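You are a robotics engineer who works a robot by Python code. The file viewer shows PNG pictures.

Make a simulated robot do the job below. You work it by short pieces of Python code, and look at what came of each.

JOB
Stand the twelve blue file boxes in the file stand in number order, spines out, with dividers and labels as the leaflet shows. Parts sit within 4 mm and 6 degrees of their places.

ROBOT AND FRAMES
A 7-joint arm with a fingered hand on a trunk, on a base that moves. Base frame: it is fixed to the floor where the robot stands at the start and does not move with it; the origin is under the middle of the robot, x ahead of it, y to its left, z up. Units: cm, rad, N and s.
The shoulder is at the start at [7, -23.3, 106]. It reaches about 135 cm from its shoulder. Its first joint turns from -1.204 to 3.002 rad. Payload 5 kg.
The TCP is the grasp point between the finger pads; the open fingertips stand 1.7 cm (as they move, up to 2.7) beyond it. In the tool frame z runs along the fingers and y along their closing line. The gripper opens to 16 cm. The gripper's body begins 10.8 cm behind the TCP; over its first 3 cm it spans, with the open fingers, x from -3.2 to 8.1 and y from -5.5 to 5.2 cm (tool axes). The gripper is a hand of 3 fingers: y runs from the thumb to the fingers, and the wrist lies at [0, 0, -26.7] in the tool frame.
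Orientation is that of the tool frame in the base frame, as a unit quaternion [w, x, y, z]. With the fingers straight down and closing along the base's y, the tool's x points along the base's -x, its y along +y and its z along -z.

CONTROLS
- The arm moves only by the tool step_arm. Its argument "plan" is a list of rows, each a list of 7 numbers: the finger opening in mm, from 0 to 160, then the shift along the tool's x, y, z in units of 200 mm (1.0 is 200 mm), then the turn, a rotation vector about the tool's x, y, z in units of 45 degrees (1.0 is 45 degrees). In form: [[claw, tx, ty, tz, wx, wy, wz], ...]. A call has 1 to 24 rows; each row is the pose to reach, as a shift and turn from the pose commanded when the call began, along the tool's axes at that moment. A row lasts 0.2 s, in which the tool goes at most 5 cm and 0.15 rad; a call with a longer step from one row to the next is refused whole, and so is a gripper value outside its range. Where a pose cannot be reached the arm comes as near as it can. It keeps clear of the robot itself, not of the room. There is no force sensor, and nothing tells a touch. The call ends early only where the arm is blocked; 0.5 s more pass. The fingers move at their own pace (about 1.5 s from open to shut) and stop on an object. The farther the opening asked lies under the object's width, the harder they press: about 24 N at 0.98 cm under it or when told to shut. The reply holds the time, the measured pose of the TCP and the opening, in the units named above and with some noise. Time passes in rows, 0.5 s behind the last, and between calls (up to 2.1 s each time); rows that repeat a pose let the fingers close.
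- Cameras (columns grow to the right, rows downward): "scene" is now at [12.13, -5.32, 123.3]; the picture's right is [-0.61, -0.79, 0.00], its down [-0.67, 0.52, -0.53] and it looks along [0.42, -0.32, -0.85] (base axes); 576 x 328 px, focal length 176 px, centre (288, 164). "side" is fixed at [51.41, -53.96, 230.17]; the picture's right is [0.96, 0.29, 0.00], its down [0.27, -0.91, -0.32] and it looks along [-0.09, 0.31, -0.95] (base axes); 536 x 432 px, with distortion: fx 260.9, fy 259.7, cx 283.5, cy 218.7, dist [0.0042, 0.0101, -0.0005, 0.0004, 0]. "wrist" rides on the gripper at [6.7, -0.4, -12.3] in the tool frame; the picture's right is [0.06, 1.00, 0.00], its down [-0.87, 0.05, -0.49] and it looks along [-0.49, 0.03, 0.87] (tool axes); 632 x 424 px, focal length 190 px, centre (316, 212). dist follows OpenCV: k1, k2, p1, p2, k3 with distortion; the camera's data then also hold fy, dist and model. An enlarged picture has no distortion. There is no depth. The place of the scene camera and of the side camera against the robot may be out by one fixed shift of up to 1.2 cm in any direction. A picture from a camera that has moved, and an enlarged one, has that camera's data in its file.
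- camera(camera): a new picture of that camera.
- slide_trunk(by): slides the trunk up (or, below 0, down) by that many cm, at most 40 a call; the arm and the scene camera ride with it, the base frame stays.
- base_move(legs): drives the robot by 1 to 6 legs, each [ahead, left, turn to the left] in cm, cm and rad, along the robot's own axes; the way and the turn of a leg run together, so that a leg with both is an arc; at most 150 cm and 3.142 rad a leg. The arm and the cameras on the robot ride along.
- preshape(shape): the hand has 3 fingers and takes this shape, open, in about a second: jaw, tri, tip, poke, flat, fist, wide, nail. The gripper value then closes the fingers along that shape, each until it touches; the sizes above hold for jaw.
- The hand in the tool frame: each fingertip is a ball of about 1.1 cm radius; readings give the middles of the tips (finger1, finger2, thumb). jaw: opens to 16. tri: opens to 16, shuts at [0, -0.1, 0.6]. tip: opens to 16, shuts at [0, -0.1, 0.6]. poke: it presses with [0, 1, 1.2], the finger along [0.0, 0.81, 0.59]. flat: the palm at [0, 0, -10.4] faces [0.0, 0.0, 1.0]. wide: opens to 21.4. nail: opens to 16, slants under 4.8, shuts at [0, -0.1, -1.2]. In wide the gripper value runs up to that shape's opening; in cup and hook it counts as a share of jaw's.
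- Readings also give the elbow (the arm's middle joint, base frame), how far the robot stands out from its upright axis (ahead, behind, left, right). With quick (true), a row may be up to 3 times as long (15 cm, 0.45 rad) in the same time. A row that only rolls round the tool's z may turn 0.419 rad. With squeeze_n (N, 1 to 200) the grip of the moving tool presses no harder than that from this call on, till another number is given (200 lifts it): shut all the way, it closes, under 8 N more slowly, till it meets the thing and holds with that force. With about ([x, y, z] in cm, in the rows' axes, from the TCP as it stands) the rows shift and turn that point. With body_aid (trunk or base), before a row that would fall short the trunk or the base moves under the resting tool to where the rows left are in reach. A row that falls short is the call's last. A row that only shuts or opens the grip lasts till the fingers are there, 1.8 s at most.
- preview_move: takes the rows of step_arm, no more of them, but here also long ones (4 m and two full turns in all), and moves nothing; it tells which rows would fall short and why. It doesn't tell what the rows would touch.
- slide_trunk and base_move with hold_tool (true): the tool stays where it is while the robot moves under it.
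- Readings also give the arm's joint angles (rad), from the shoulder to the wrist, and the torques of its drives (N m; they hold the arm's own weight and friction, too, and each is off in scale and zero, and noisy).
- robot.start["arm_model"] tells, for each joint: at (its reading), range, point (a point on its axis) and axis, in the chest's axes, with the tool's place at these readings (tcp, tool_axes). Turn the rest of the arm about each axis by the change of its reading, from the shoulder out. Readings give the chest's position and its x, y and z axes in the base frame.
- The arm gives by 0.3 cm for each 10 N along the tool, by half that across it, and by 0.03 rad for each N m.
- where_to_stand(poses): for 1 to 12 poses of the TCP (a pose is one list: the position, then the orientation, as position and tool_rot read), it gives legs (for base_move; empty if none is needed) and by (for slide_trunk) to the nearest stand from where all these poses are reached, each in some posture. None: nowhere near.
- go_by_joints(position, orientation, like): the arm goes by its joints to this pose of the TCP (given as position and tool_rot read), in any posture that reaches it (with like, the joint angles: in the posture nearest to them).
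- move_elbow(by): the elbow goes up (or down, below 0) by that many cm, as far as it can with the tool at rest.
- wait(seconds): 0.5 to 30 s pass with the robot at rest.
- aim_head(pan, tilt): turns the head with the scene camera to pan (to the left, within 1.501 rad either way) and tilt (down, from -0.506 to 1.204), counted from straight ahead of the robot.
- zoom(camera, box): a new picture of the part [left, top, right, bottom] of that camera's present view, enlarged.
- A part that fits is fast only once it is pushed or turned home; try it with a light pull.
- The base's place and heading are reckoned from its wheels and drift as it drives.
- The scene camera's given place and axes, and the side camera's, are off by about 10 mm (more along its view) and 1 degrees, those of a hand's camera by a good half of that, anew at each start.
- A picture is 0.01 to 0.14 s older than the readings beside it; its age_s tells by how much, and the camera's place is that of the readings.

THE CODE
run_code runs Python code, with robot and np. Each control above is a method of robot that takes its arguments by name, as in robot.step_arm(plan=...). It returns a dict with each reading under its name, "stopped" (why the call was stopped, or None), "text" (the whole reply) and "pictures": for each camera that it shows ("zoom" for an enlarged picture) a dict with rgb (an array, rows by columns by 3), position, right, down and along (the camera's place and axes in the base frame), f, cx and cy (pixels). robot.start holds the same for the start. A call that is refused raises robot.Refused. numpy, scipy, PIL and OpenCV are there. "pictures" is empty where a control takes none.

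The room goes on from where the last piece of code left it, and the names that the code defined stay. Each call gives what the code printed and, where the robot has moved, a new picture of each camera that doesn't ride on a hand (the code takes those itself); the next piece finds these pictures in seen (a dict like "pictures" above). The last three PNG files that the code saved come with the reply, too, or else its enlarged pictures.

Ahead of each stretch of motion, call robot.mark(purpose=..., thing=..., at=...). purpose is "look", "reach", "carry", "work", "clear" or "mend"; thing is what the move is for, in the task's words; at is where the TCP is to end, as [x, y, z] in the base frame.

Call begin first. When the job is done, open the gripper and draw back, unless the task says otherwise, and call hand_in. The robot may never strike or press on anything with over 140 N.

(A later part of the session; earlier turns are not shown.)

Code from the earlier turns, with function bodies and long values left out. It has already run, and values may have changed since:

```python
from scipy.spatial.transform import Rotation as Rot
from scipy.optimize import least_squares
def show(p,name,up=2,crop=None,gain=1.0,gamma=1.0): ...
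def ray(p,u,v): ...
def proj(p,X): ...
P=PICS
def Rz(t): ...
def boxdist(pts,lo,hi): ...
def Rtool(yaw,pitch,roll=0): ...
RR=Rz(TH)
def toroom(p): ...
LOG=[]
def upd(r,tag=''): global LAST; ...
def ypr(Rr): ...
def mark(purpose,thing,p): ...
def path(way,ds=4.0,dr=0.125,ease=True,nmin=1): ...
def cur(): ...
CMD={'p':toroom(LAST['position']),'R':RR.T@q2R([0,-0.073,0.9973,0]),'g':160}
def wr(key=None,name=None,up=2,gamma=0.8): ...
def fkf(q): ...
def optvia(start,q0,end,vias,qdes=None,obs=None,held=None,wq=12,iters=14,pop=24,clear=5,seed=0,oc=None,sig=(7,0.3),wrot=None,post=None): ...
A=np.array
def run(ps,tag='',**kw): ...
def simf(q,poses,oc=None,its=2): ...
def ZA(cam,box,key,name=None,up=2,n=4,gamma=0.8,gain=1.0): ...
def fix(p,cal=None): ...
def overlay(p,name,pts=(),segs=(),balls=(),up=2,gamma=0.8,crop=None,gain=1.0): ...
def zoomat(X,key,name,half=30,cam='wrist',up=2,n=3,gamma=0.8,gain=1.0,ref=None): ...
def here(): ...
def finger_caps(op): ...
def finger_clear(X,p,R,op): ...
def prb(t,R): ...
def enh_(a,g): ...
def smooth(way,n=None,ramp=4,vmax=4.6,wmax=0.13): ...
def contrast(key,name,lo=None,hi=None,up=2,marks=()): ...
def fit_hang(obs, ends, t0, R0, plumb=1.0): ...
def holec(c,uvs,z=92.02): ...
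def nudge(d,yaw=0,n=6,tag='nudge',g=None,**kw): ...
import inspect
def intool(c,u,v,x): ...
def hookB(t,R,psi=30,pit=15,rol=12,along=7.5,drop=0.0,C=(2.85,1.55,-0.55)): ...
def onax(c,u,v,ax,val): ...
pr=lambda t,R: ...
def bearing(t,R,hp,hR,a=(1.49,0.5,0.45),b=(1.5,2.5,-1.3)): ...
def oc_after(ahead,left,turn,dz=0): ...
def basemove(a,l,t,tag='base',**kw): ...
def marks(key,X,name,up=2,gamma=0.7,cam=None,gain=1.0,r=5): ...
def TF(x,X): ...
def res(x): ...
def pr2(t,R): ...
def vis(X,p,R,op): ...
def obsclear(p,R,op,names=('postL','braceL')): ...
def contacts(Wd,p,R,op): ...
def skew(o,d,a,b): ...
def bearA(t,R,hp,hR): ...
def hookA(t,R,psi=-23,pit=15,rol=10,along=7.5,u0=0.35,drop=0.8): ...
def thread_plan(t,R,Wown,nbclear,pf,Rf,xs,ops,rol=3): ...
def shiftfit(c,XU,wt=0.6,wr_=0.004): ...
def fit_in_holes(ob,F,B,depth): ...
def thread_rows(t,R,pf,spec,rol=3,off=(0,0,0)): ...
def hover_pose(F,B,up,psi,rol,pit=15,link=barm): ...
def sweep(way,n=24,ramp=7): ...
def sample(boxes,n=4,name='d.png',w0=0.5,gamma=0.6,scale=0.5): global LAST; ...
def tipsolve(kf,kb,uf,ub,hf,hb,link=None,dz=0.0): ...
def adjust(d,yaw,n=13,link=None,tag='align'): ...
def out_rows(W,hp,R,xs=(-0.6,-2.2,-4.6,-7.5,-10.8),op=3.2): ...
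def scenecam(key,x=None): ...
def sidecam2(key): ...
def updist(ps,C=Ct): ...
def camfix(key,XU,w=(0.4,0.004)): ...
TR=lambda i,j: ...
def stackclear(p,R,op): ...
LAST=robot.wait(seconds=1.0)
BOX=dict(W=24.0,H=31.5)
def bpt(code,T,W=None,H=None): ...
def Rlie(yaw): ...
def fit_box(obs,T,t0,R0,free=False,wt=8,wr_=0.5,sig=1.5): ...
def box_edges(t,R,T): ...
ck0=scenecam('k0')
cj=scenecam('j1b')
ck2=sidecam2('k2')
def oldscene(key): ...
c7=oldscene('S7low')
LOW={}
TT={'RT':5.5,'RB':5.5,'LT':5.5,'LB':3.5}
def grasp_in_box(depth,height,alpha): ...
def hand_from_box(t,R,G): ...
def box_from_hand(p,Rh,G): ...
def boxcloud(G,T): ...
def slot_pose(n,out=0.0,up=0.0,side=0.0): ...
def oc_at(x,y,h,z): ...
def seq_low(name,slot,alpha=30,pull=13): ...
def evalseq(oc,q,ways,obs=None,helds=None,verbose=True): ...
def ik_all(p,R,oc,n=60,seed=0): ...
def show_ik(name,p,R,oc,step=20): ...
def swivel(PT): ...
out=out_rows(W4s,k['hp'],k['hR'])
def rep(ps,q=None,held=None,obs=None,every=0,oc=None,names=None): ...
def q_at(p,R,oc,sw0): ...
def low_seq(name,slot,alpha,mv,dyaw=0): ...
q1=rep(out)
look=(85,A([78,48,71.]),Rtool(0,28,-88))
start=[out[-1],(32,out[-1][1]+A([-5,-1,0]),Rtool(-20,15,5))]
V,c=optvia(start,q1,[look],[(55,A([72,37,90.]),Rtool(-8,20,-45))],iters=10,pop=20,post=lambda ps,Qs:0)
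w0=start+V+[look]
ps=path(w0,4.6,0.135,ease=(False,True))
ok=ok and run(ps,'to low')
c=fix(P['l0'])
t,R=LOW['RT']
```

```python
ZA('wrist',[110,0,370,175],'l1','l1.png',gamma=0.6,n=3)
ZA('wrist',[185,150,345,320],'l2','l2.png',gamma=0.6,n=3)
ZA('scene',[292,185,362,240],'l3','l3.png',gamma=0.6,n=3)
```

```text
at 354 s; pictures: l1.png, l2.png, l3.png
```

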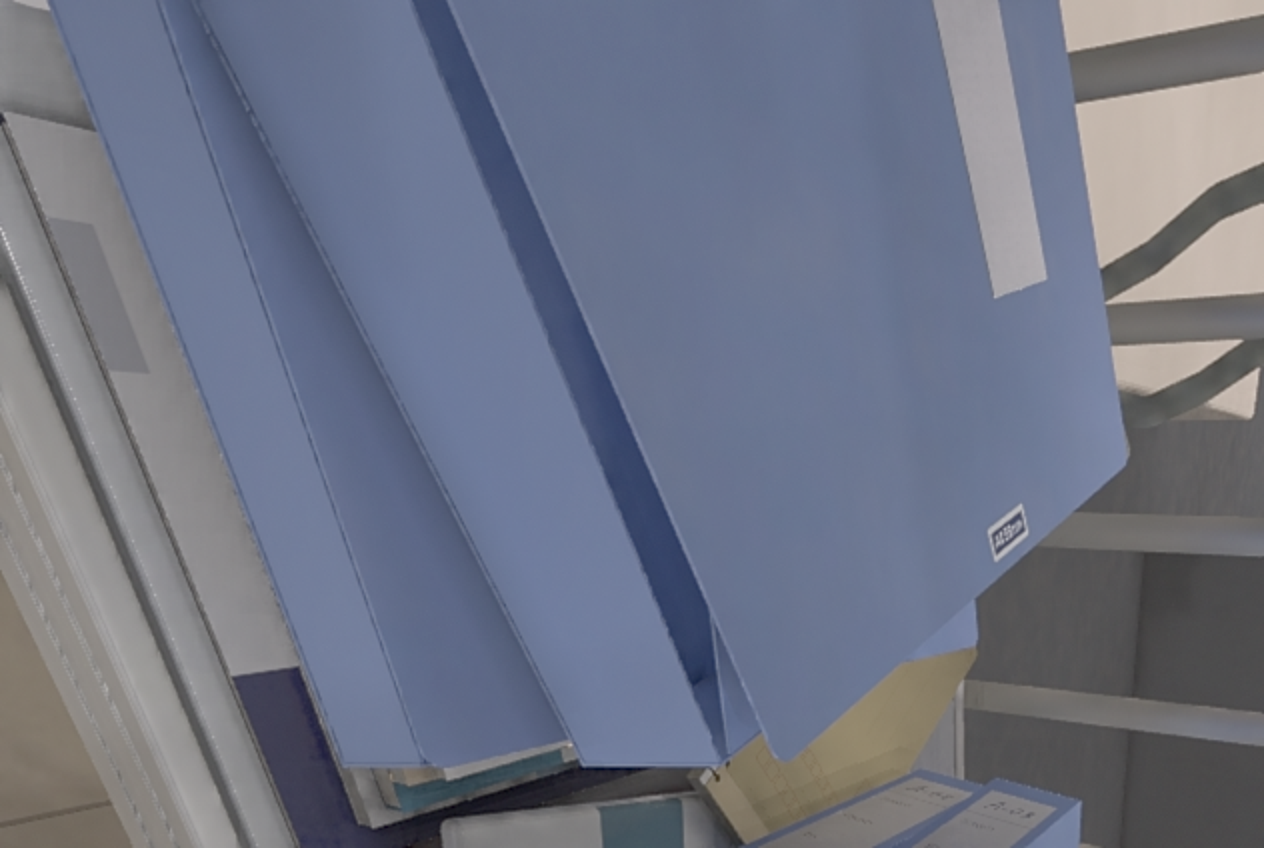

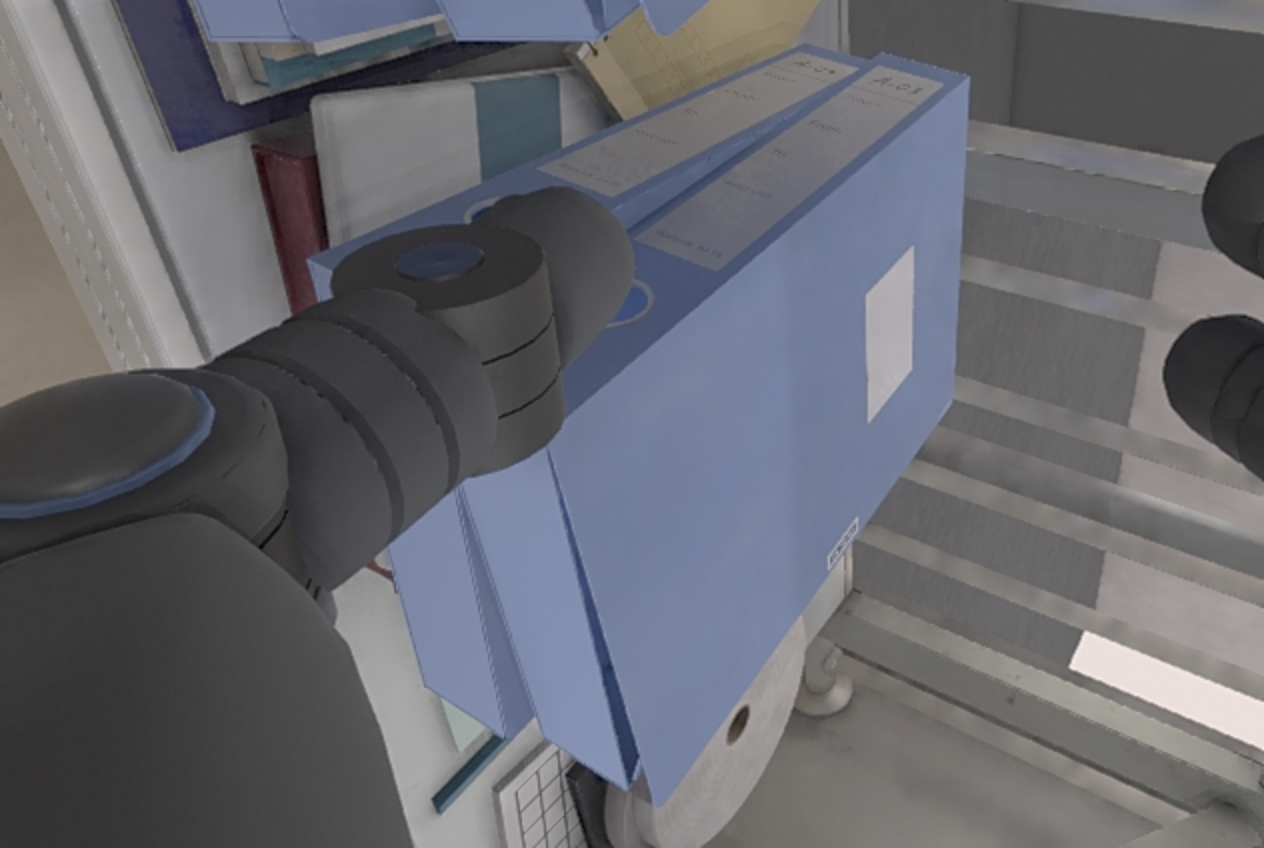

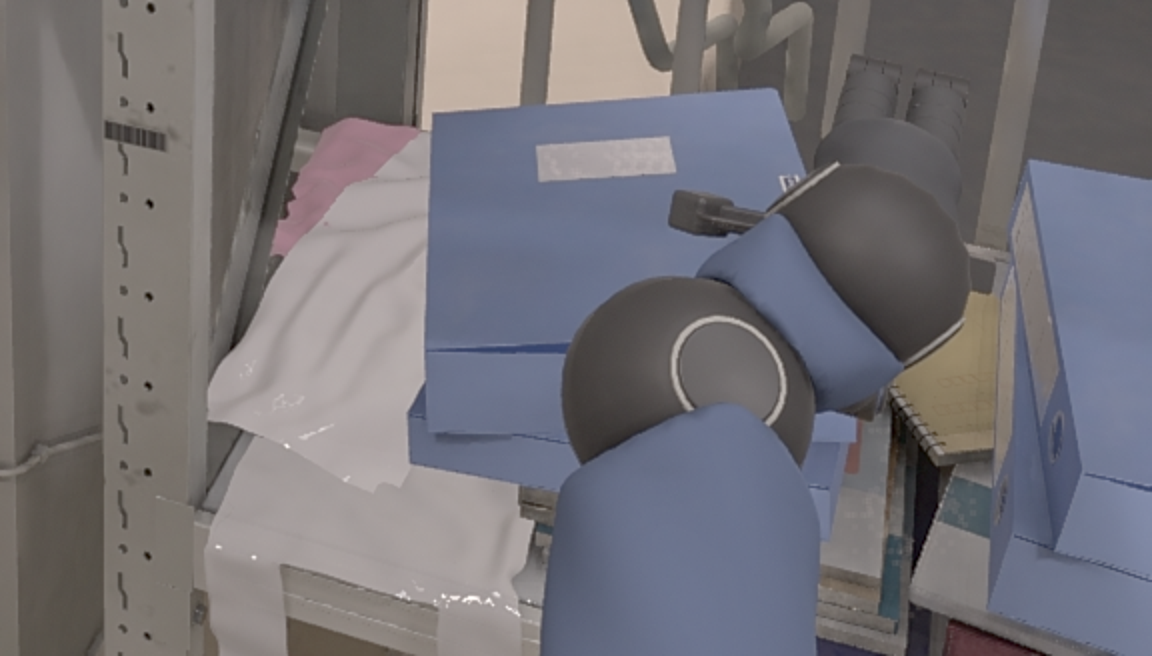

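```python
def movecam(c,x):
    d=dict(c); Rr=Rot.from_rotvec(x[3:]).as_matrix(); d['position']=A(c['position'])+x[:3]
    for k_ in('right','down','along'): d[k_]=Rr@A(c[k_])
    return d
def bundle(boxes,TT,cams,obs,freedim=0.5,wt=5,wr_=0.3,show_=True):
    """cams: key->(cam,group); groups: name->(sig_t,sig_r) in GS; obs: (box,camkey,code or (code,code) for an edge,u,v)"""
    names=list(boxes); groups=sorted({g for c,g in cams.values()}); nb=len(names)
    def unpack(x):
        B={n:(boxes[n][0]+x[6*i:6*i+3],Rot.from_rotvec(x[6*i+3:6*i+6]).as_matrix()@boxes[n][1]) for i,n in enumerate(names)}
        C={k_:movecam(c,x[6*nb+6*groups.index(g):][:6]) for k_,(c,g) in cams.items()}; return B,C,x[-2]+BOX['W'],x[-1]+BOX['H']
    def res(x):
        B,C,W,H=unpack(x); out=[]
        for n,ck,code,u,v in obs:
            t,R=B[n]; f=lambda cd:t+R@(bpt(cd,TT[n],W,H) if isinstance(cd,str) else A(cd,float))
            if isinstance(code,tuple):
                o,d=ray(C[ck],u/2,v/2); nn=np.cross(f(code[0])-o,f(code[1])-o); out.append(nn@d/np.linalg.norm(nn)*2*C[ck]['f']/1.5)
            else: out+=list((proj(C[ck],f(code))[0]*2-A([u,v]))/1.5)
        pri=[x[6*i:6*i+6]/A([wt]*3+[wr_]*3) for i in range(nb)]+[x[6*nb+6*j:][:6]/A([GS[g][0]]*3+[GS[g][1]]*3) for j,g in enumerate(groups)]
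        return np.r_[out,np.concatenate(pri),x[-2:]/freedim]
    o=least_squares(res,np.zeros(6*nb+6*len(groups)+2),loss='soft_l1'); B,C,W,H=unpack(o.x)
    if show_:
        for n in names:
            t,R=B[n]; print(n,t.round(2),'len yaw',round(np.degrees(np.arctan2(R[1,2],R[0,2])),1),'len slope',round(np.degrees(np.arcsin(R[2,2])),1),'width slope',round(np.degrees(np.arcsin(R[2,0])),1))
        nr=len(o.fun)-len(o.x); print('W,H',round(W,2),round(H,2),'rms',np.sqrt((o.fun[:nr]**2).mean()).round(2),'max',np.abs(o.fun[:nr]).max().round(1),{g:o.x[6*nb+6*j:][:6].round(3).tolist() for j,g in enumerate(groups)})
    return B,C,W,H
GS=dict(w=(0.1,0.002),w2=(0.25,0.004),w3=(0.25,0.004),s=(1.0,0.01),s7=(1.5,0.015),d=(0.5,0.003))
cams=dict(l1=(fix(P['l1']),'w'),l2=(fix(P['l2']),'w'),l3=(scenecam('l3'),'s'),k0=(ck0,'s'),j=(cj,'s'),c7=(c7,'s7'),k2=(ck2,'d'))
LOBS=[('LT','l1','ocd',725,760),('LT','l1','obd',584,765),('LT','l1',('scd','ocd'),414,1),('LT','l1',('sbd','obd'),192,1),('LB','l1','obd',343,765),('LB','l1','ocd',424,764),('LB','l1','oct',977,648),('LB','l1',('sbd','obd'),48,1),('LB','l1',('scd','ocd'),157,1),
('RT','l2','sct',969,76),('RT','l2','sbt',885,54),('RT','l2','scd',548,447),('RT','l2','ocd',631,789),('RT','l2','obd',542,737),('RB','l2','sbt',804,44),('RB','l2','sbd',307,259),('RB','l2','obd',424,684),('RB','l2','ocd',503,739),
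('LT','l3','sct',433,113),('LT','l3','scd',426,351),('LT','l3','sbd',428,432),('LB','l3','scd',409,414),('LB','l3','sbd',409,463),('LT','j','ocd',865,117),('LT','j','obd',864,151),('LB','j','obd',852,190),('LB','j','oct',873,63),
('RT','k0','sct',280,35),('RT','k0','scd',334,348),('RT','k0','sbd',306,427),('RT','k0','ocd',837,481),('RT','k0','obd',806,560),('RB','k0','scd',264,411),('RB','k0','sbd',239,484),('RB','k0','ocd',763,575),('RB','k0','obd',728,650),
('RT','c7','sct',619,114),('RT','c7','scd',662,358),('RT','c7','sbd',653,424),('RT','c7','ocd',1027,390),('RT','c7','obd',1012,455),('RB','c7','scd',616,419),('RB','c7','sbd',609,484),('RB','c7','ocd',982,469),('RB','c7','obd',968,534),
('LT','c7','sct',128,149),('LT','c7','scd',125,353),('LT','c7','sbd',135,422),('LT','c7','ocd',485,297),('LT','c7','obd',491,365),('LB','c7','scd',119,416),('LB','c7','sbd',126,455),('LB','c7','ocd',472,411),('LB','c7','obd',477,452),('LB','c7','oct',517,183),
('LT','k2','scd',561,252),('LT','k2','sbd',519,291),('LB','k2','obd',347,596)]
B,C,W_,H_=bundle(LOW,TT,cams,LOBS)
```

```text
RT [83.12 36.13 53.39] len yaw 7.3 len slope 0.5 width slope -6.2
RB [83.72 38.95 47.71] len yaw 1.4 len slope 0.3 width slope -5.6
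LT [79.62 70.95 52.82] len yaw 15.4 len slope -4.8 width slope 4.9
LB [81.2  72.25 47.77] len yaw -0.9 len slope -3.4 width slope 7.0
W,H 24.24 31.9 rms 1.16 max 4.2 {'d': [0.16, -0.459, 0.058, -0.002, -0.001, -0.001], 's': [-1.599, -0.216, 1.966, 0.004, 0.004, 0.001], 's7': [-1.891, 0.121, 1.597, 0.001, 0.004, -0.007], 'w': [0.008, 0.015, -0.016, -0.0, -0.0, 0.0]}
at 354 s; pictures: none, as the robot has not moved
```

```python
BOX.update(W=24.0,H=31.8); LOW=B
r=robot.move_elbow(by=-5); upd(r,'elbow'); print(r['text'][-300:])
Qs,Es,PTc,PTr=simf(LAST['joint angles'],[here()]); print(swivel(PTr[-1]),CMD['p'],ypr(CMD['R']))
```

```text
elbow t 355.3 stop None room [78.01 47.77 71.12] ypr [ -0.56  27.95 -88.32] open 8.42 q [ 0.42  0.17  0.3   1.78  0.81 -1.05 -0.47] el [14. 37. 57.] zc 105.87
 arm can: row 1
trunk travel left (down, up): [-45.0, 49.0]
robot x, y, heading: [-19.21, 46.93, 0.446]
stands out: [91.4, 28.0, 28.0, 74.8]
chest position: [-18.55, 46.92, 105.87]
chest axes: [[0.9023, 0.431, -0.0037], [-0.431, 0.9023, 0.0038], [0.005, -0.0018, 1.0]]
head pan, tilt: [-0.351, 0.349]
-3.2660035543564687 [78. 48. 71.] [ -0.  28. -88.]
at 355 s; pictures: scene, side
```

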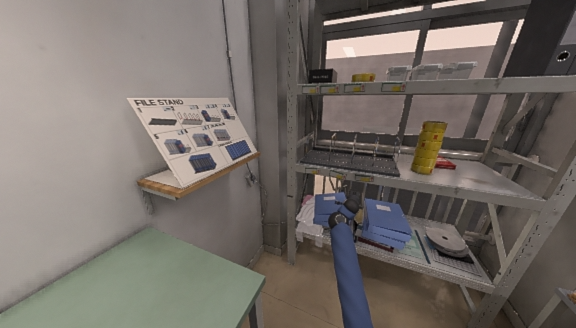

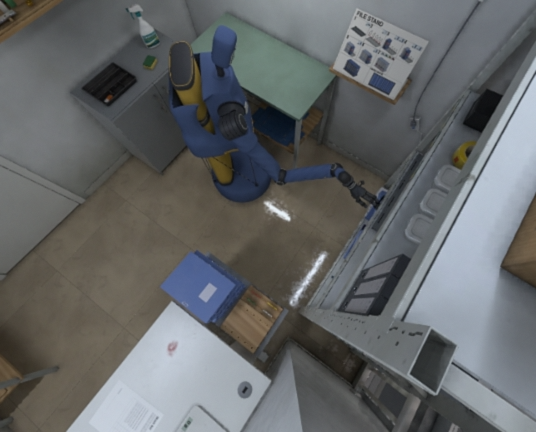

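```python
print(LAST['fingertips'])
TB=A(LAST['fingertips'][2])
t,R=LOW['LT']; nL=-LOW['LB'][1][:,1]; uL=LOW['LB'][1][:,2]
X=t+R@A([11,-2.75,11.5]); Rd=Rtool(-5,33,-90); pd=X+nL*1.05-Rd@TB; print(X,pd)
mv=-uL*10.0
G60=grasp_in_box(7,7,60); pg,Rg=hand_from_box(t+mv,R,G60); print('grip',pg,ypr(Rg))
g0,p0,R0=here()
w=[(85,p0,R0),(85,pd+A([-7,-5,5]),Rtool(-3,32,-90)),(85,pd+nL*1.8,Rd)]
ps1=path(w,4.2,0.12); q=rep(ps1,names=['mid'])
w1=[(85,pd,Rd),(85,pd+mv,Rd),(85,pd+mv+A([-8,1,2]),Rtool(-12,22,-92)),(85,pg-Rg[:,2]*11,Rg),(85,pg,Rg)]
q=rep(path(w1,4,0.12),q,every=2)
p1,R1=hand_from_box(*slot_pose(1,out=28,up=2),G60); print(p1,ypr(R1))
```

```text
[[1.48, 5.29, 0.54], [-1.51, 5.34, 0.63], [-0.05, -5.41, 0.43]]
[93.81 63.73 55.52] [96.45 63.68 61.34]
grip [78.26 66.25 53.42] [-14.51   1.73 -96.66]
rows 8 q [ 0.84  0.17  0.25  0.92  0.68 -0.7  -0.23] sw -13 marg 0.56 j2 err 0.01 body 7.5 green 16.1 arm 3.3 mid hand -1.0 lowL [7, 1]
    {'mid': 3.3}
rows 13 q [ 0.52  0.07 -0.08  1.02  1.04 -0.09 -0.04] sw -2 marg 0.32 j5 err 0.01 body 3.1 green 6.1 arm 6.0 mid hand -2.0 lowL [0, 1]
    [94. 64. 61.] [ -5.  33. -90.] [ 0.79  0.15  0.25  0.99  0.7  -0.7  -0.23] [25. 49. 69.] -11
    [87. 64. 62.] [ -5.  33. -90.] [ 0.66  0.1   0.2   1.24  0.84 -0.8  -0.33] [20. 48. 64.] -9
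    [79. 65. 64.] [-11.  23. -92.] [ 0.57  0.05  0.05  1.37  1.06 -0.62 -0.37] [15. 47. 60.] -5
    [73. 67. 60.] [-13.  14. -94.] [ 0.46  0.02 -0.05  1.39  1.11 -0.4  -0.31] [ 9. 45. 57.] -3
    [68. 69. 54.] [-14.   4. -96.] [ 0.4  -0.01 -0.13  1.26  1.14 -0.15 -0.17] [ 6. 45. 55.] -3
    [74. 67. 53.] [-15.   2. -97.] [ 0.46  0.03 -0.1   1.11  1.09 -0.1  -0.08] [10. 45. 57.] -2
    [78. 66. 53.] [-15.   2. -97.] [ 0.52  0.07 -0.08  1.02  1.04 -0.09 -0.04] [13. 45. 59.] -1
[ 65.36  78.08 101.02] [  1.18 -60.    -0.  ]
at 355 s; pictures: none, as the robot has not moved
```

```python
mark('reach','file box 01',pd)
run(ps1,'over lid'); T0=A(LAST['joint torques']); print(T0)
wr('m0'); wr('m0'); c=fix(P['m0'])
overlay(c,'m0.png',segs=sum([box_edges(*LOW[n],TT[n]) for n in ('LT',)],[]),pts=[X],gamma=0.6)
ZA('scene',[292,185,362,240],'m1','m1.png',gamma=0.6,n=2)
```

```text
over lid t 357.3 stop None room [96.63 63.98 63.2 ] ypr [ -5.44  32.93 -90.31] open 8.4 q [ 0.84  0.17  0.24  0.94  0.7  -0.7  -0.24] el [27. 49. 72.] zc 106.0
   model [ 0.84  0.17  0.25  0.92  0.68 -0.7  -0.23]
[40.93 14.48 -5.93 15.88 -0.39  0.83 -0.11]
at 357 s; pictures: scene, side, m0.png, m1.png
```

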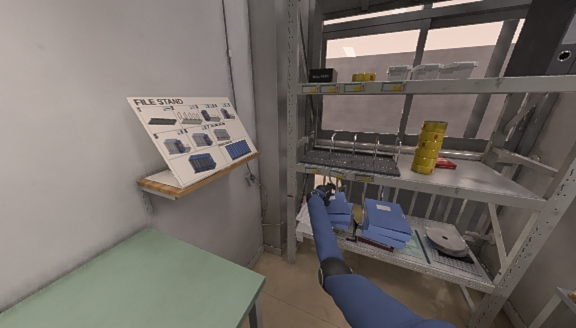

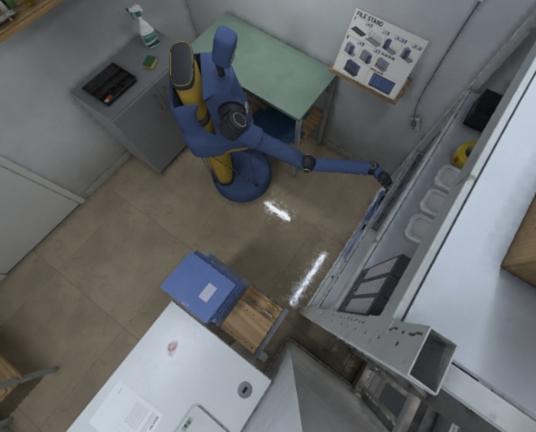

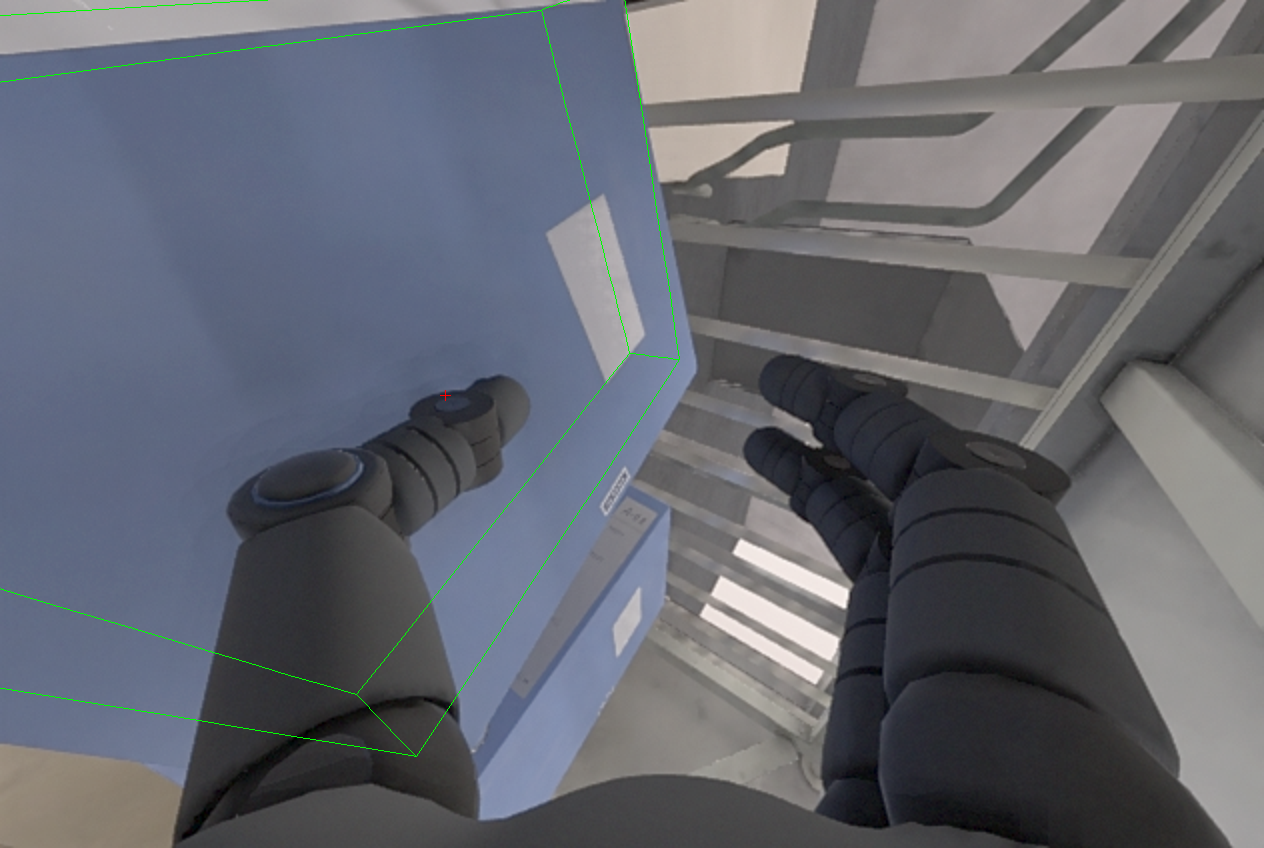

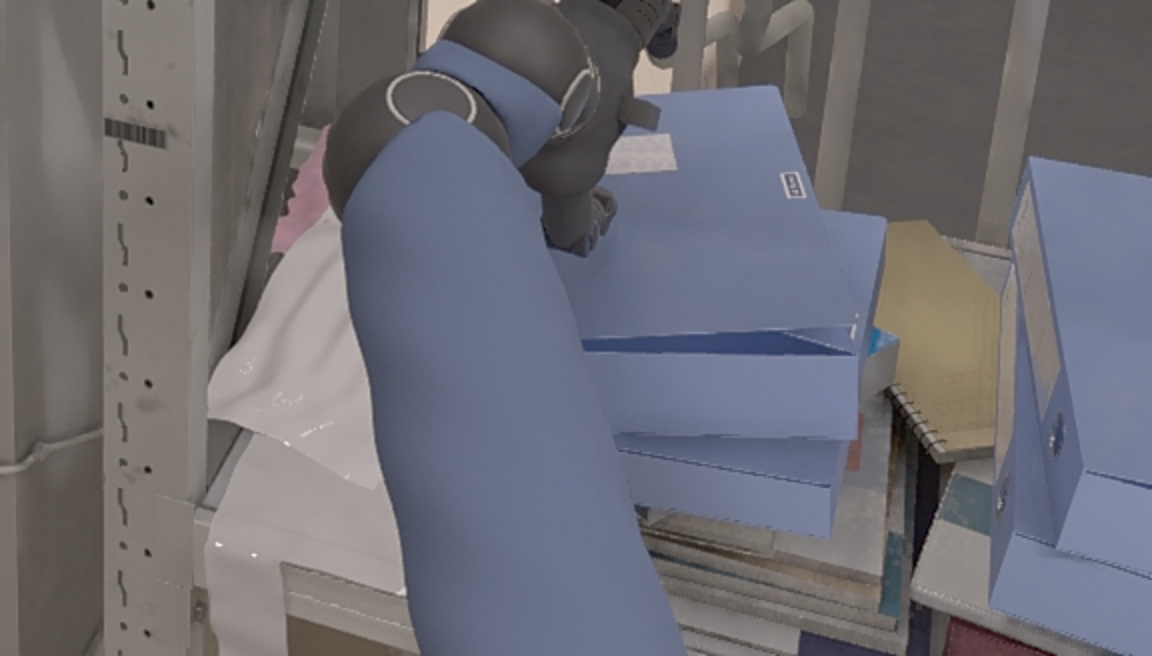

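```python
mark('work','file box 01',pd+mv)
run([(85,pd+nL*s,Rd) for s in (0.9,0.2,-0.4,-0.9)],'press')
print('give',(cur()[0]-CMD['p']).round(2),LAST['fingertips'],(A(LAST['joint torques'])-T0).round(1))
ZA('scene',[292,185,362,240],'m1','m1.png',gamma=0.6,n=1);ZA('scene',[292,185,362,240],'m1','m1.png',gamma=0.6,n=2)
wr('m0'); c=fix(P['m0']); overlay(c,'m0.png',segs=sum([box_edges(*LOW[n],TT[n]) for n in ('LT',)],[]),pts=[X],gamma=0.6)
```

```text
press t 358.5 stop None room [96.45 63.57 61.18] ypr [ -5.18  33.17 -89.98] open 7.86 q [ 0.82  0.17  0.26  0.93  0.67 -0.68 -0.21] el [26. 49. 71.] zc 105.91
   model [ 0.82  0.17  0.26  0.91  0.66 -0.67 -0.2 ]
give [ 0.05 -0.01  0.74] [[1.48, 5.29, 0.54], [-1.51, 5.34, 0.63], [0.01, -4.65, 0.38]] [-7.1  0.4  3.  -5.7  0.9 -1.3 -0.1]
at 360 s; pictures: scene, side, m1.png, m0.png
```

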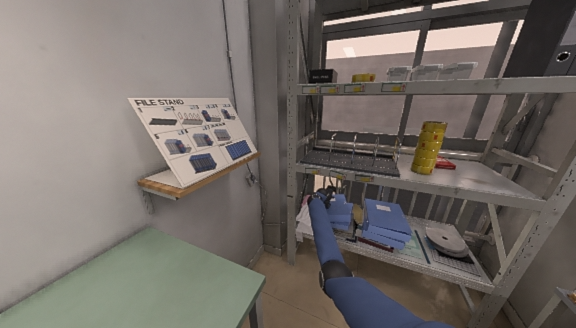

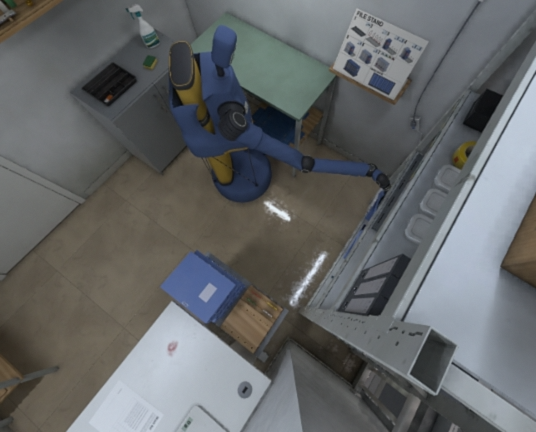

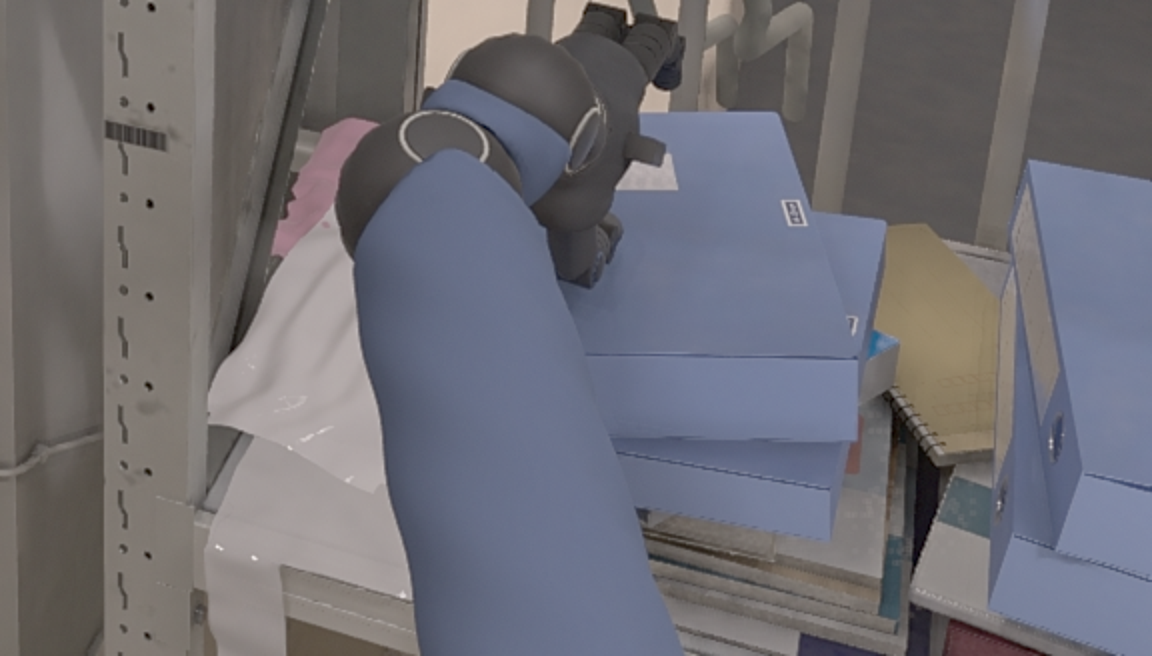

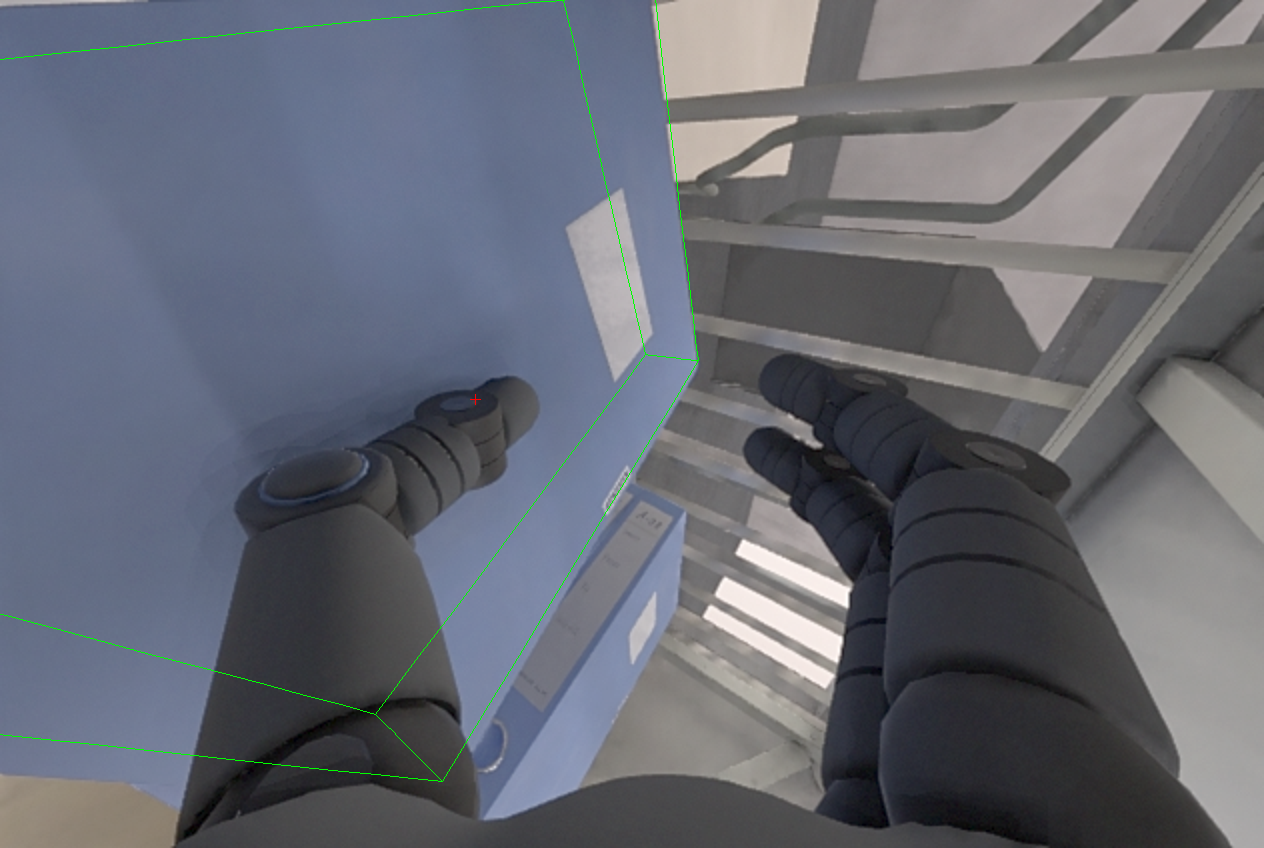

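```python
g0,p0,R0=here()
run([(85,p0-uL*s,Rd) for s in (0.4,1.2,2.3,3.1,3.5)],'drag')
print('give',(cur()[0]-CMD['p']).round(2),LAST['fingertips'],(A(LAST['joint torques'])-T0).round(1))
ZA('scene',[292,185,362,240],'m1','m1.png',gamma=0.6,n=1);ZA('scene',[292,185,362,240],'m1','m1.png',gamma=0.6,n=2)
wr('m0'); c=fix(P['m0']); overlay(c,'m0.png',segs=box_edges(t-uL*3.5,R,5.5),gamma=0.6)
```

```text
drag t 361.1 stop None room [93.23 63.41 61.87] ypr [ -5.05  32.36 -89.96] open 9.12 q [ 0.76  0.14  0.24  1.05  0.72 -0.72 -0.26] el [24. 48. 68.] zc 106.0
   model [ 0.76  0.14  0.25  1.03  0.71 -0.72 -0.24]
give [ 0.32 -0.22  1.22] [[1.48, 5.29, 0.54], [-1.51, 5.34, 0.63], [0.04, -5.23, 0.33]] [-15.2 -10.4   2.8 -11.4   1.3  -3.5  -0.1]
at 362 s; pictures: scene, side, m1.png, m0.png
```

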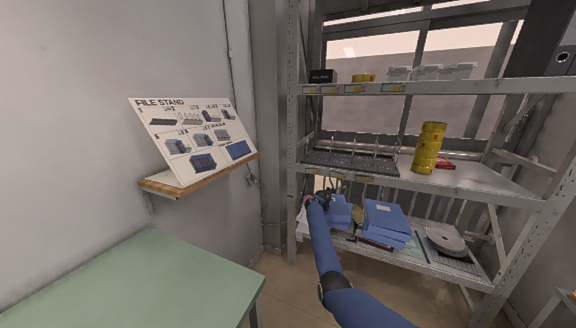

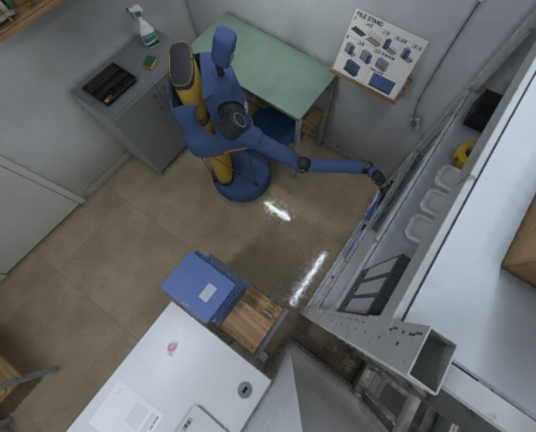

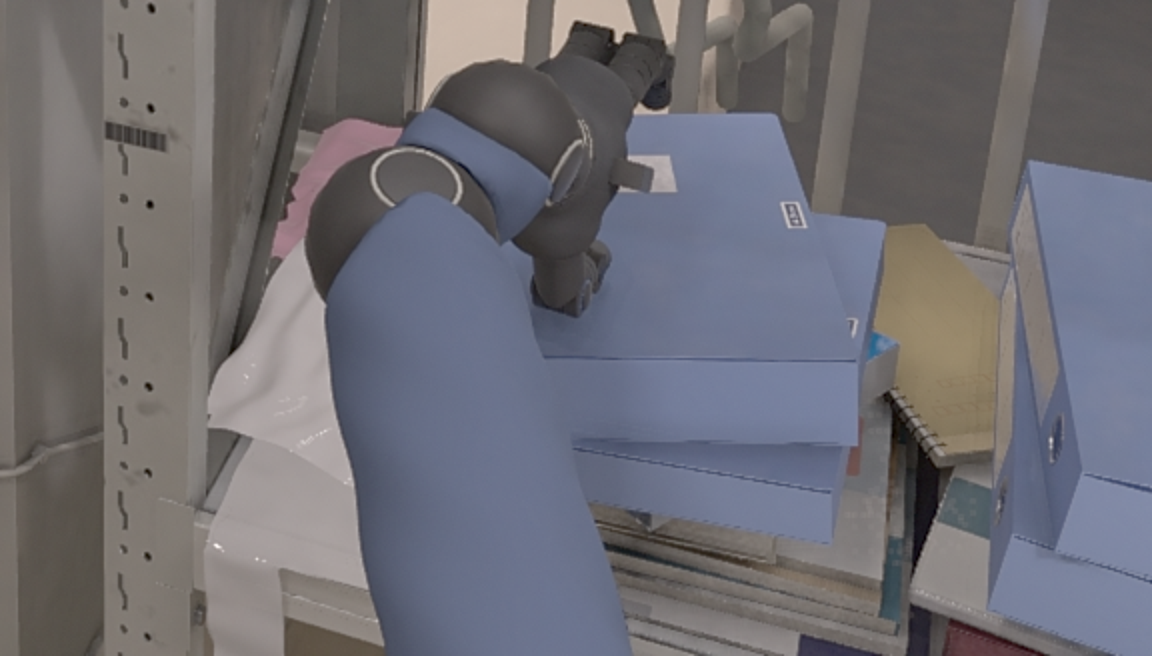

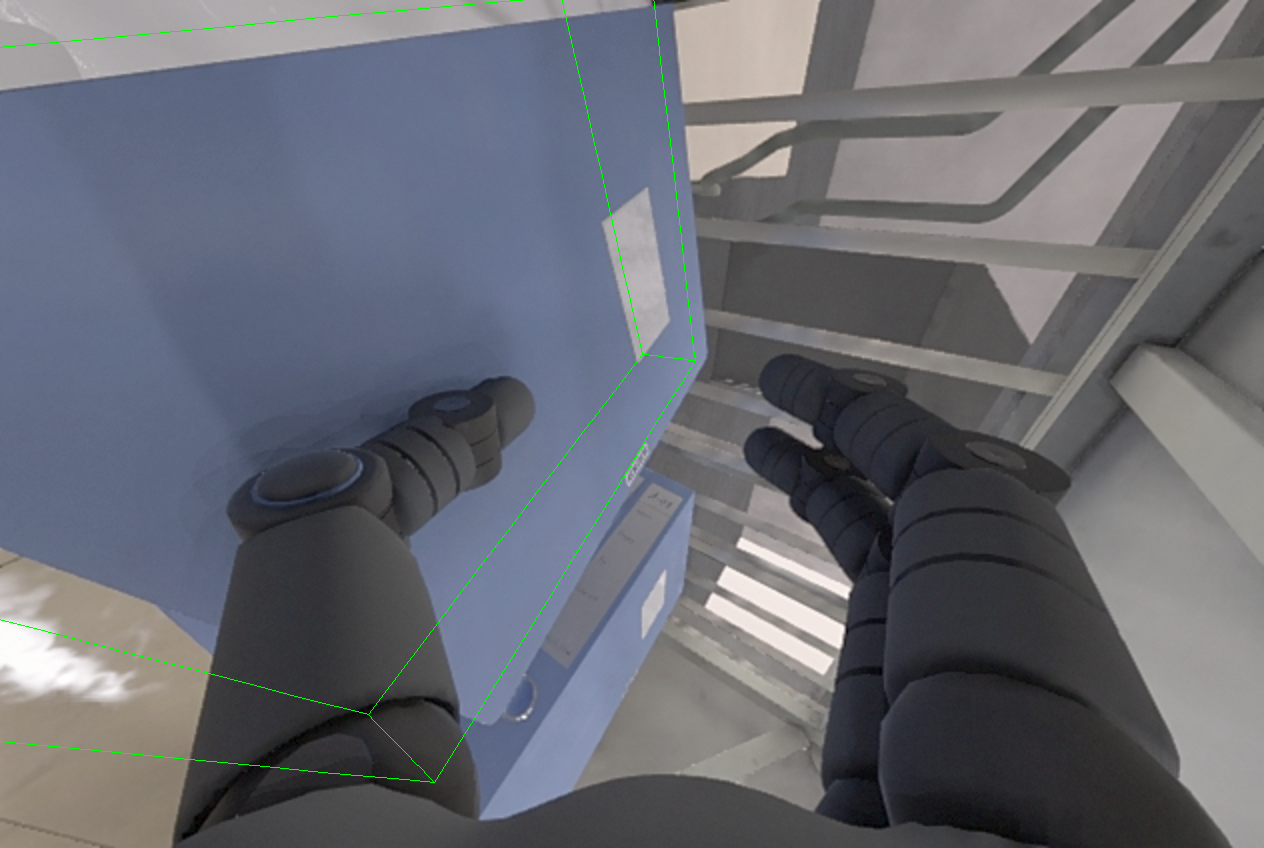

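```python
def tfeat(r):
    q=A(r['joint angles']); p_,R_,pts_,axs=fkf(q); Rc=A(r['chest axes'],float).T; g=Rc.T@A([0,0,-1.])
    M=[pts_[3],pts_[4],pts_[5],p_-R_[:,2]*14]; own=[3,4,5,7]
    F=np.zeros((7,4))
    for j in range(7):
        for k_,(m,o_) in enumerate(zip(M,own)):
            if j<o_: F[j,k_]=-axs[j]@np.cross(m-pts_[j],g)/100
    return F,p_,R_,pts_,axs,Rc
def fit_grav(idx):
    Fs=A([tfeat(LOG[i][1])[0] for i in idx]); Y=A([LOG[i][1]['joint torques'] for i in idx])
    dq=A([A(LOG[i][1]['joint angles'])-A(LOG[i-1][1]['joint angles']) for i in idx]); S=np.tanh(dq/0.01)
    def res(x): return ((Fs@x[:4])*x[4:11]+x[11:18]+S*x[18:25]-Y).ravel()/np.tile([1,1,1,0.7,0.25,0.2,0.1],len(idx))
    o=least_squares(lambda x:np.r_[res(x),(x[4:11]-1)/0.05],np.r_[20,10,10,10,np.ones(7),np.zeros(14)],loss='soft_l1')
    print('weights',o.x[:4].round(1),'scale',o.x[4:11].round(2),'zero',o.x[11:18].round(1),'fric',o.x[18:].round(2),'std',(res(o.x).reshape(-1,7)*A([1,1,1,0.7,0.25,0.2,0.1])).std(0).round(2)); return o.x
idx=[i for i in range(4,len(LOG)-2) if 'joint torques' in LOG[i][1] and not LOG[i][1]['stopped']]
GM=fit_grav(idx)
def force(i=-1,at=(0,0,0),vert=False):
    r=LOG[i][1]; F,p_,R_,pts_,axs,Rc=tfeat(r); S=np.tanh((A(r['joint angles'])-A(LOG[i-1][1]['joint angles']))/0.01)
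    dt=(A(r['joint torques'])-GM[11:18]-S*GM[18:25])/GM[4:11]-F@GM[:4]
    X=p_+R_@A(at,float); J=np.cross(axs,X-pts_)/100@Rc.T@RR; w=1/A([1.5,1.5,1.5,1,0.3,0.25,0.15])
    if vert: J=J[:,2:]
    f,*_=np.linalg.lstsq(-J*w[:,None],dt*w,rcond=None); sd=np.sqrt(np.diag(np.linalg.inv((J*w[:,None]).T@(J*w[:,None]))))
    return f.round(1),sd.round(1),dt.round(1)
for i in (-4,-3,-2,-1): print(LOG[i][0],force(i,(0,-6,-2)))
```

```text
weights [58.7 12.5  8.6 11.8] scale [0.75 1.27 1.01 0.95 1.   1.   1.  ] zero [-0.6  1.2 -2.8 -0.2  0.2 -0.2 -0.2] fric [-0.06 -0.18  0.1  -0.   -0.03 -0.02 -0.01] std [1.23 1.09 0.69 0.81 0.27 0.28 0.11]
elbow (array([ 2.6, -0.2, -1.2]), array([2.2, 1.1, 1.3]), array([ 0.5, -0.2,  0.1,  0.9, -0. , -0.3,  0. ]))
over lid (array([ 1.5, -0.3, -0.9]), array([2.1, 0.9, 1.4]), array([ 0.3, -0.2, -0.4,  0.6, -0. , -0.2,  0.1]))
press (array([0.4, 1.9, 8.4]), array([2.1, 0.9, 1.5]), array([-8.9, -0.2,  2.4, -5.5,  0.9, -1.5, -0.1]))
drag (array([ 6.1,  0.2, 16.3]), array([2.1, 0.9, 1.5]), array([-17.6,  -8.3,   2.3, -11.2,   1.4,  -3.7,  -0. ]))
at 362 s; pictures: none, as the robot has not moved
```

```python
def caps_open(op):
    """finger links for large openings (tip centres at +-(op/2+1.1))"""
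    s=op/2+1.1; C=[]
    dip=np.interp(op,[3,8.4,16],[4.3,6.4,9.3]); pip=np.interp(op,[3,8.4,16],[5.5,7.0,8.6]); dz=np.interp(op,[3,8.4,16],[-1.7,-1.9,-2.1]); pz=np.interp(op,[3,8.4,16],[-5.5,-5.8,-6.3])
    for x in (1.5,-1.5):
        J=A([[x,s,0.6],[x,dip,dz],[x,pip,pz],[x,3.6,-11]]); C+=[(J[0],J[1],1.1),(J[1],J[2],1.3),(J[2],J[3],1.35)]
    J=A([[0,-s-0.1,0.5],[0,-dip+0.1,dz-0.4],[0,-pip-0.4,pz],[0,-3.6,-11]]); C+=[(J[0],J[1],1.15),(J[1],J[2],1.35),(J[2],J[3],1.5)]
    return C
def hand_spheres(op):
    S=[(a+(b-a)*s,r) for a,b,r in (caps_open(op) if op>=3 else finger_caps(op)) for s in (0,.25,.5,.75,1)]
    S+=[(A([0,y,z]),3.3) for y in (-2.3,0,2.3) for z in (-13.6,-15.5)]+[(A([-4.4,0,-15]),1.9),(A([6.7,-0.4,-12.9]),2.1),(A([4.5,0,-15]),1.2),(A([0,0,-20]),3.6),(A([0,0,-26.7]),5.5)]
    return A([s for s,r in S]),A([r for s,r in S])
def box_clear(p,R,op,t,Rb,T,part=None):
    X,rr=hand_spheres(op); Xb=(p+X@R.T-t)@Rb; d=boxdist(Xb,[0,-T/2,0],[BOX['W'],T/2,BOX['H']])-rr
    if part is not None: d=d[part]
    return round(float(d.min()),2)
def lidframe(n,u):
    u=u-n*(u@n); u/=np.linalg.norm(u); return np.c_[u,np.cross(n,u),n]
FT=A([0,9.1,0.6])
RL=lidframe(nL,Rz(np.radians(-3))@uL); Rd=RL@Rtool(0,54,-90)
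t=LOW['LT'][0]-uL*0.2
X=t+R@A([11,-2.75,10.8]); pd=X+nL*1.05-Rd@FT; print(X,pd,ypr(Rd))
g0,p0,R0=here()
w=[(85,p0,R0),(85,p0+A([-1,0,3.5]),R0),(100,A([85,63.5,64]),Rtool(-5,42,-92)),(150,pd+A([-3.5,0,7]),RL@Rtool(0,52,-90)),(160,pd+nL*2.2,Rd)]
ps=path(w,3.5,0.12); q=rep(ps,names=['mid'])
for g,p,R_ in ps: print(p.round(1),round(g),[box_clear(p,R_,op,t,R,5.5) for op in (g/10,max(8.5,g/10-3))],box_clear(p,R_,g/10,*LOW['LB'],3.5))
print(box_clear(pd-nL,Rd,16,t,R,5.5,slice(30,None)),box_clear(pd-nL,Rd,16,*LOW['LB'],3.5),pd-nL+Rd@A([0,-9.2,0.5]))
```

```text
[92.94 63.55 55.6 ] [85.02 63.61 52.22] [ -14.41   56.33 -103.02]
rows 9 q [ 0.84  0.16  0.14  0.91  1.05 -1.1  -0.51] sw -12 marg 0.20 j5 err 0.01 body 8.8 green 15.3 arm 6.6 mid hand -2.0 lowL [5, 1]
    {'mid': 5.7}
[92.8 63.6 62.2] 85 [0.48, 0.48] 6.14
[91.1 63.6 64.1] 88 [2.25, 2.37] 7.89
[87.9 63.5 64.1] 94 [1.93, 2.29] 7.56
[84.8 63.5 64. ] 102 [1.72, 2.23] 7.21
[82.8 63.5 62.4] 123 [2.94, 2.33] 6.25
[81.6 63.6 59.8] 145 [5.2, 4.1] 6.09
[82.4 63.7 57. ] 155 [4.51, 3.56] 4.87
[84.2 63.8 55.2] 158 [2.85, 1.91] 3.21
[85.2 63.9 54.4] 160 [2.12, 1.21] 2.29
3.48 2.59 [77.49 63.27 45.84]
at 362 s; pictures: none, as the robot has not moved
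```

```python
import inspect, time
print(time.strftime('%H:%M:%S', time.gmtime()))
print('CMD',CMD)
for p in ps: print(np.round(p[0],1), np.round(ypr(p[1]),1), p[2])
print('pd',pd, ypr(Rd), nL,uL)
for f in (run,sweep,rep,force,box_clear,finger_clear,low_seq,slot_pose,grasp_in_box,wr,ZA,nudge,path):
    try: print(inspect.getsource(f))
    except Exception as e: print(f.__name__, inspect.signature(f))
```

```text
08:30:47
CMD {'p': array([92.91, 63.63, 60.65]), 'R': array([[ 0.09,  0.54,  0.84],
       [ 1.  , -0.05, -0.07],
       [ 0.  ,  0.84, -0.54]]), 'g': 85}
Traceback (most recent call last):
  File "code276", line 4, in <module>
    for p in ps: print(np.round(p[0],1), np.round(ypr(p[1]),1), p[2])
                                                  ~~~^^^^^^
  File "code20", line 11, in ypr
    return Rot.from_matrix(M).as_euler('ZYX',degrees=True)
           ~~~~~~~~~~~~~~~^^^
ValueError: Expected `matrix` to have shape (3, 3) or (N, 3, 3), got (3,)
at 362 s; pictures: none, as the robot has not moved
```

```python
print(ps[0])
print('pd',pd, ypr(Rd), nL,uL)
```

```text
(85.0, array([92.75, 63.63, 62.21]), array([[ 0.09,  0.54,  0.84],
       [ 1.  , -0.05, -0.07],
       [ 0.  ,  0.84, -0.54]]))
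pd [85.02 63.61 52.22] [ -14.41   56.33 -103.02] [0.06 0.12 0.99] [ 1.   -0.02 -0.06]
at 362 s; pictures: none, as the robot has not moved
```

```python
for p in ps: print(round(p[0]), np.round(p[1],1), np.round(ypr(p[2]),1))
rep(ps,every=0)
z=ZA('scene',[200,100,480,300],'s0','a.png',up=2,n=3)
wr('w0','b.png')
z=ZA('side',[200,0,500,240],'sd0','c.png',up=2,n=2)
```

```text
85 [92.8 63.6 62.2] [ -5.  33. -90.]
88 [91.1 63.6 64.1] [ -5.   34.7 -90.4]
94 [87.9 63.5 64.1] [ -5.   38.3 -91.1]
102 [84.8 63.5 64. ] [ -5.2  42.4 -92.3]
123 [82.8 63.5 62.4] [ -8.4  47.9 -96.2]
145 [81.6 63.6 59.8] [ -12.5   53.2 -101.1]
155 [82.4 63.7 57. ] [ -14.    55.3 -102.7]
158 [84.2 63.8 55.2] [ -14.3   56.  -102.9]
160 [85.2 63.9 54.4] [ -14.4   56.3 -103. ]
rows 9 q [ 0.84  0.16  0.14  0.91  1.05 -1.1  -0.51] sw -12 marg 0.20 j5 err 0.01 body 8.8 green 15.3 arm 6.6 mid hand -2.0 lowL [5, 1]
at 366 s; pictures: a.png, b.png, c.png
```

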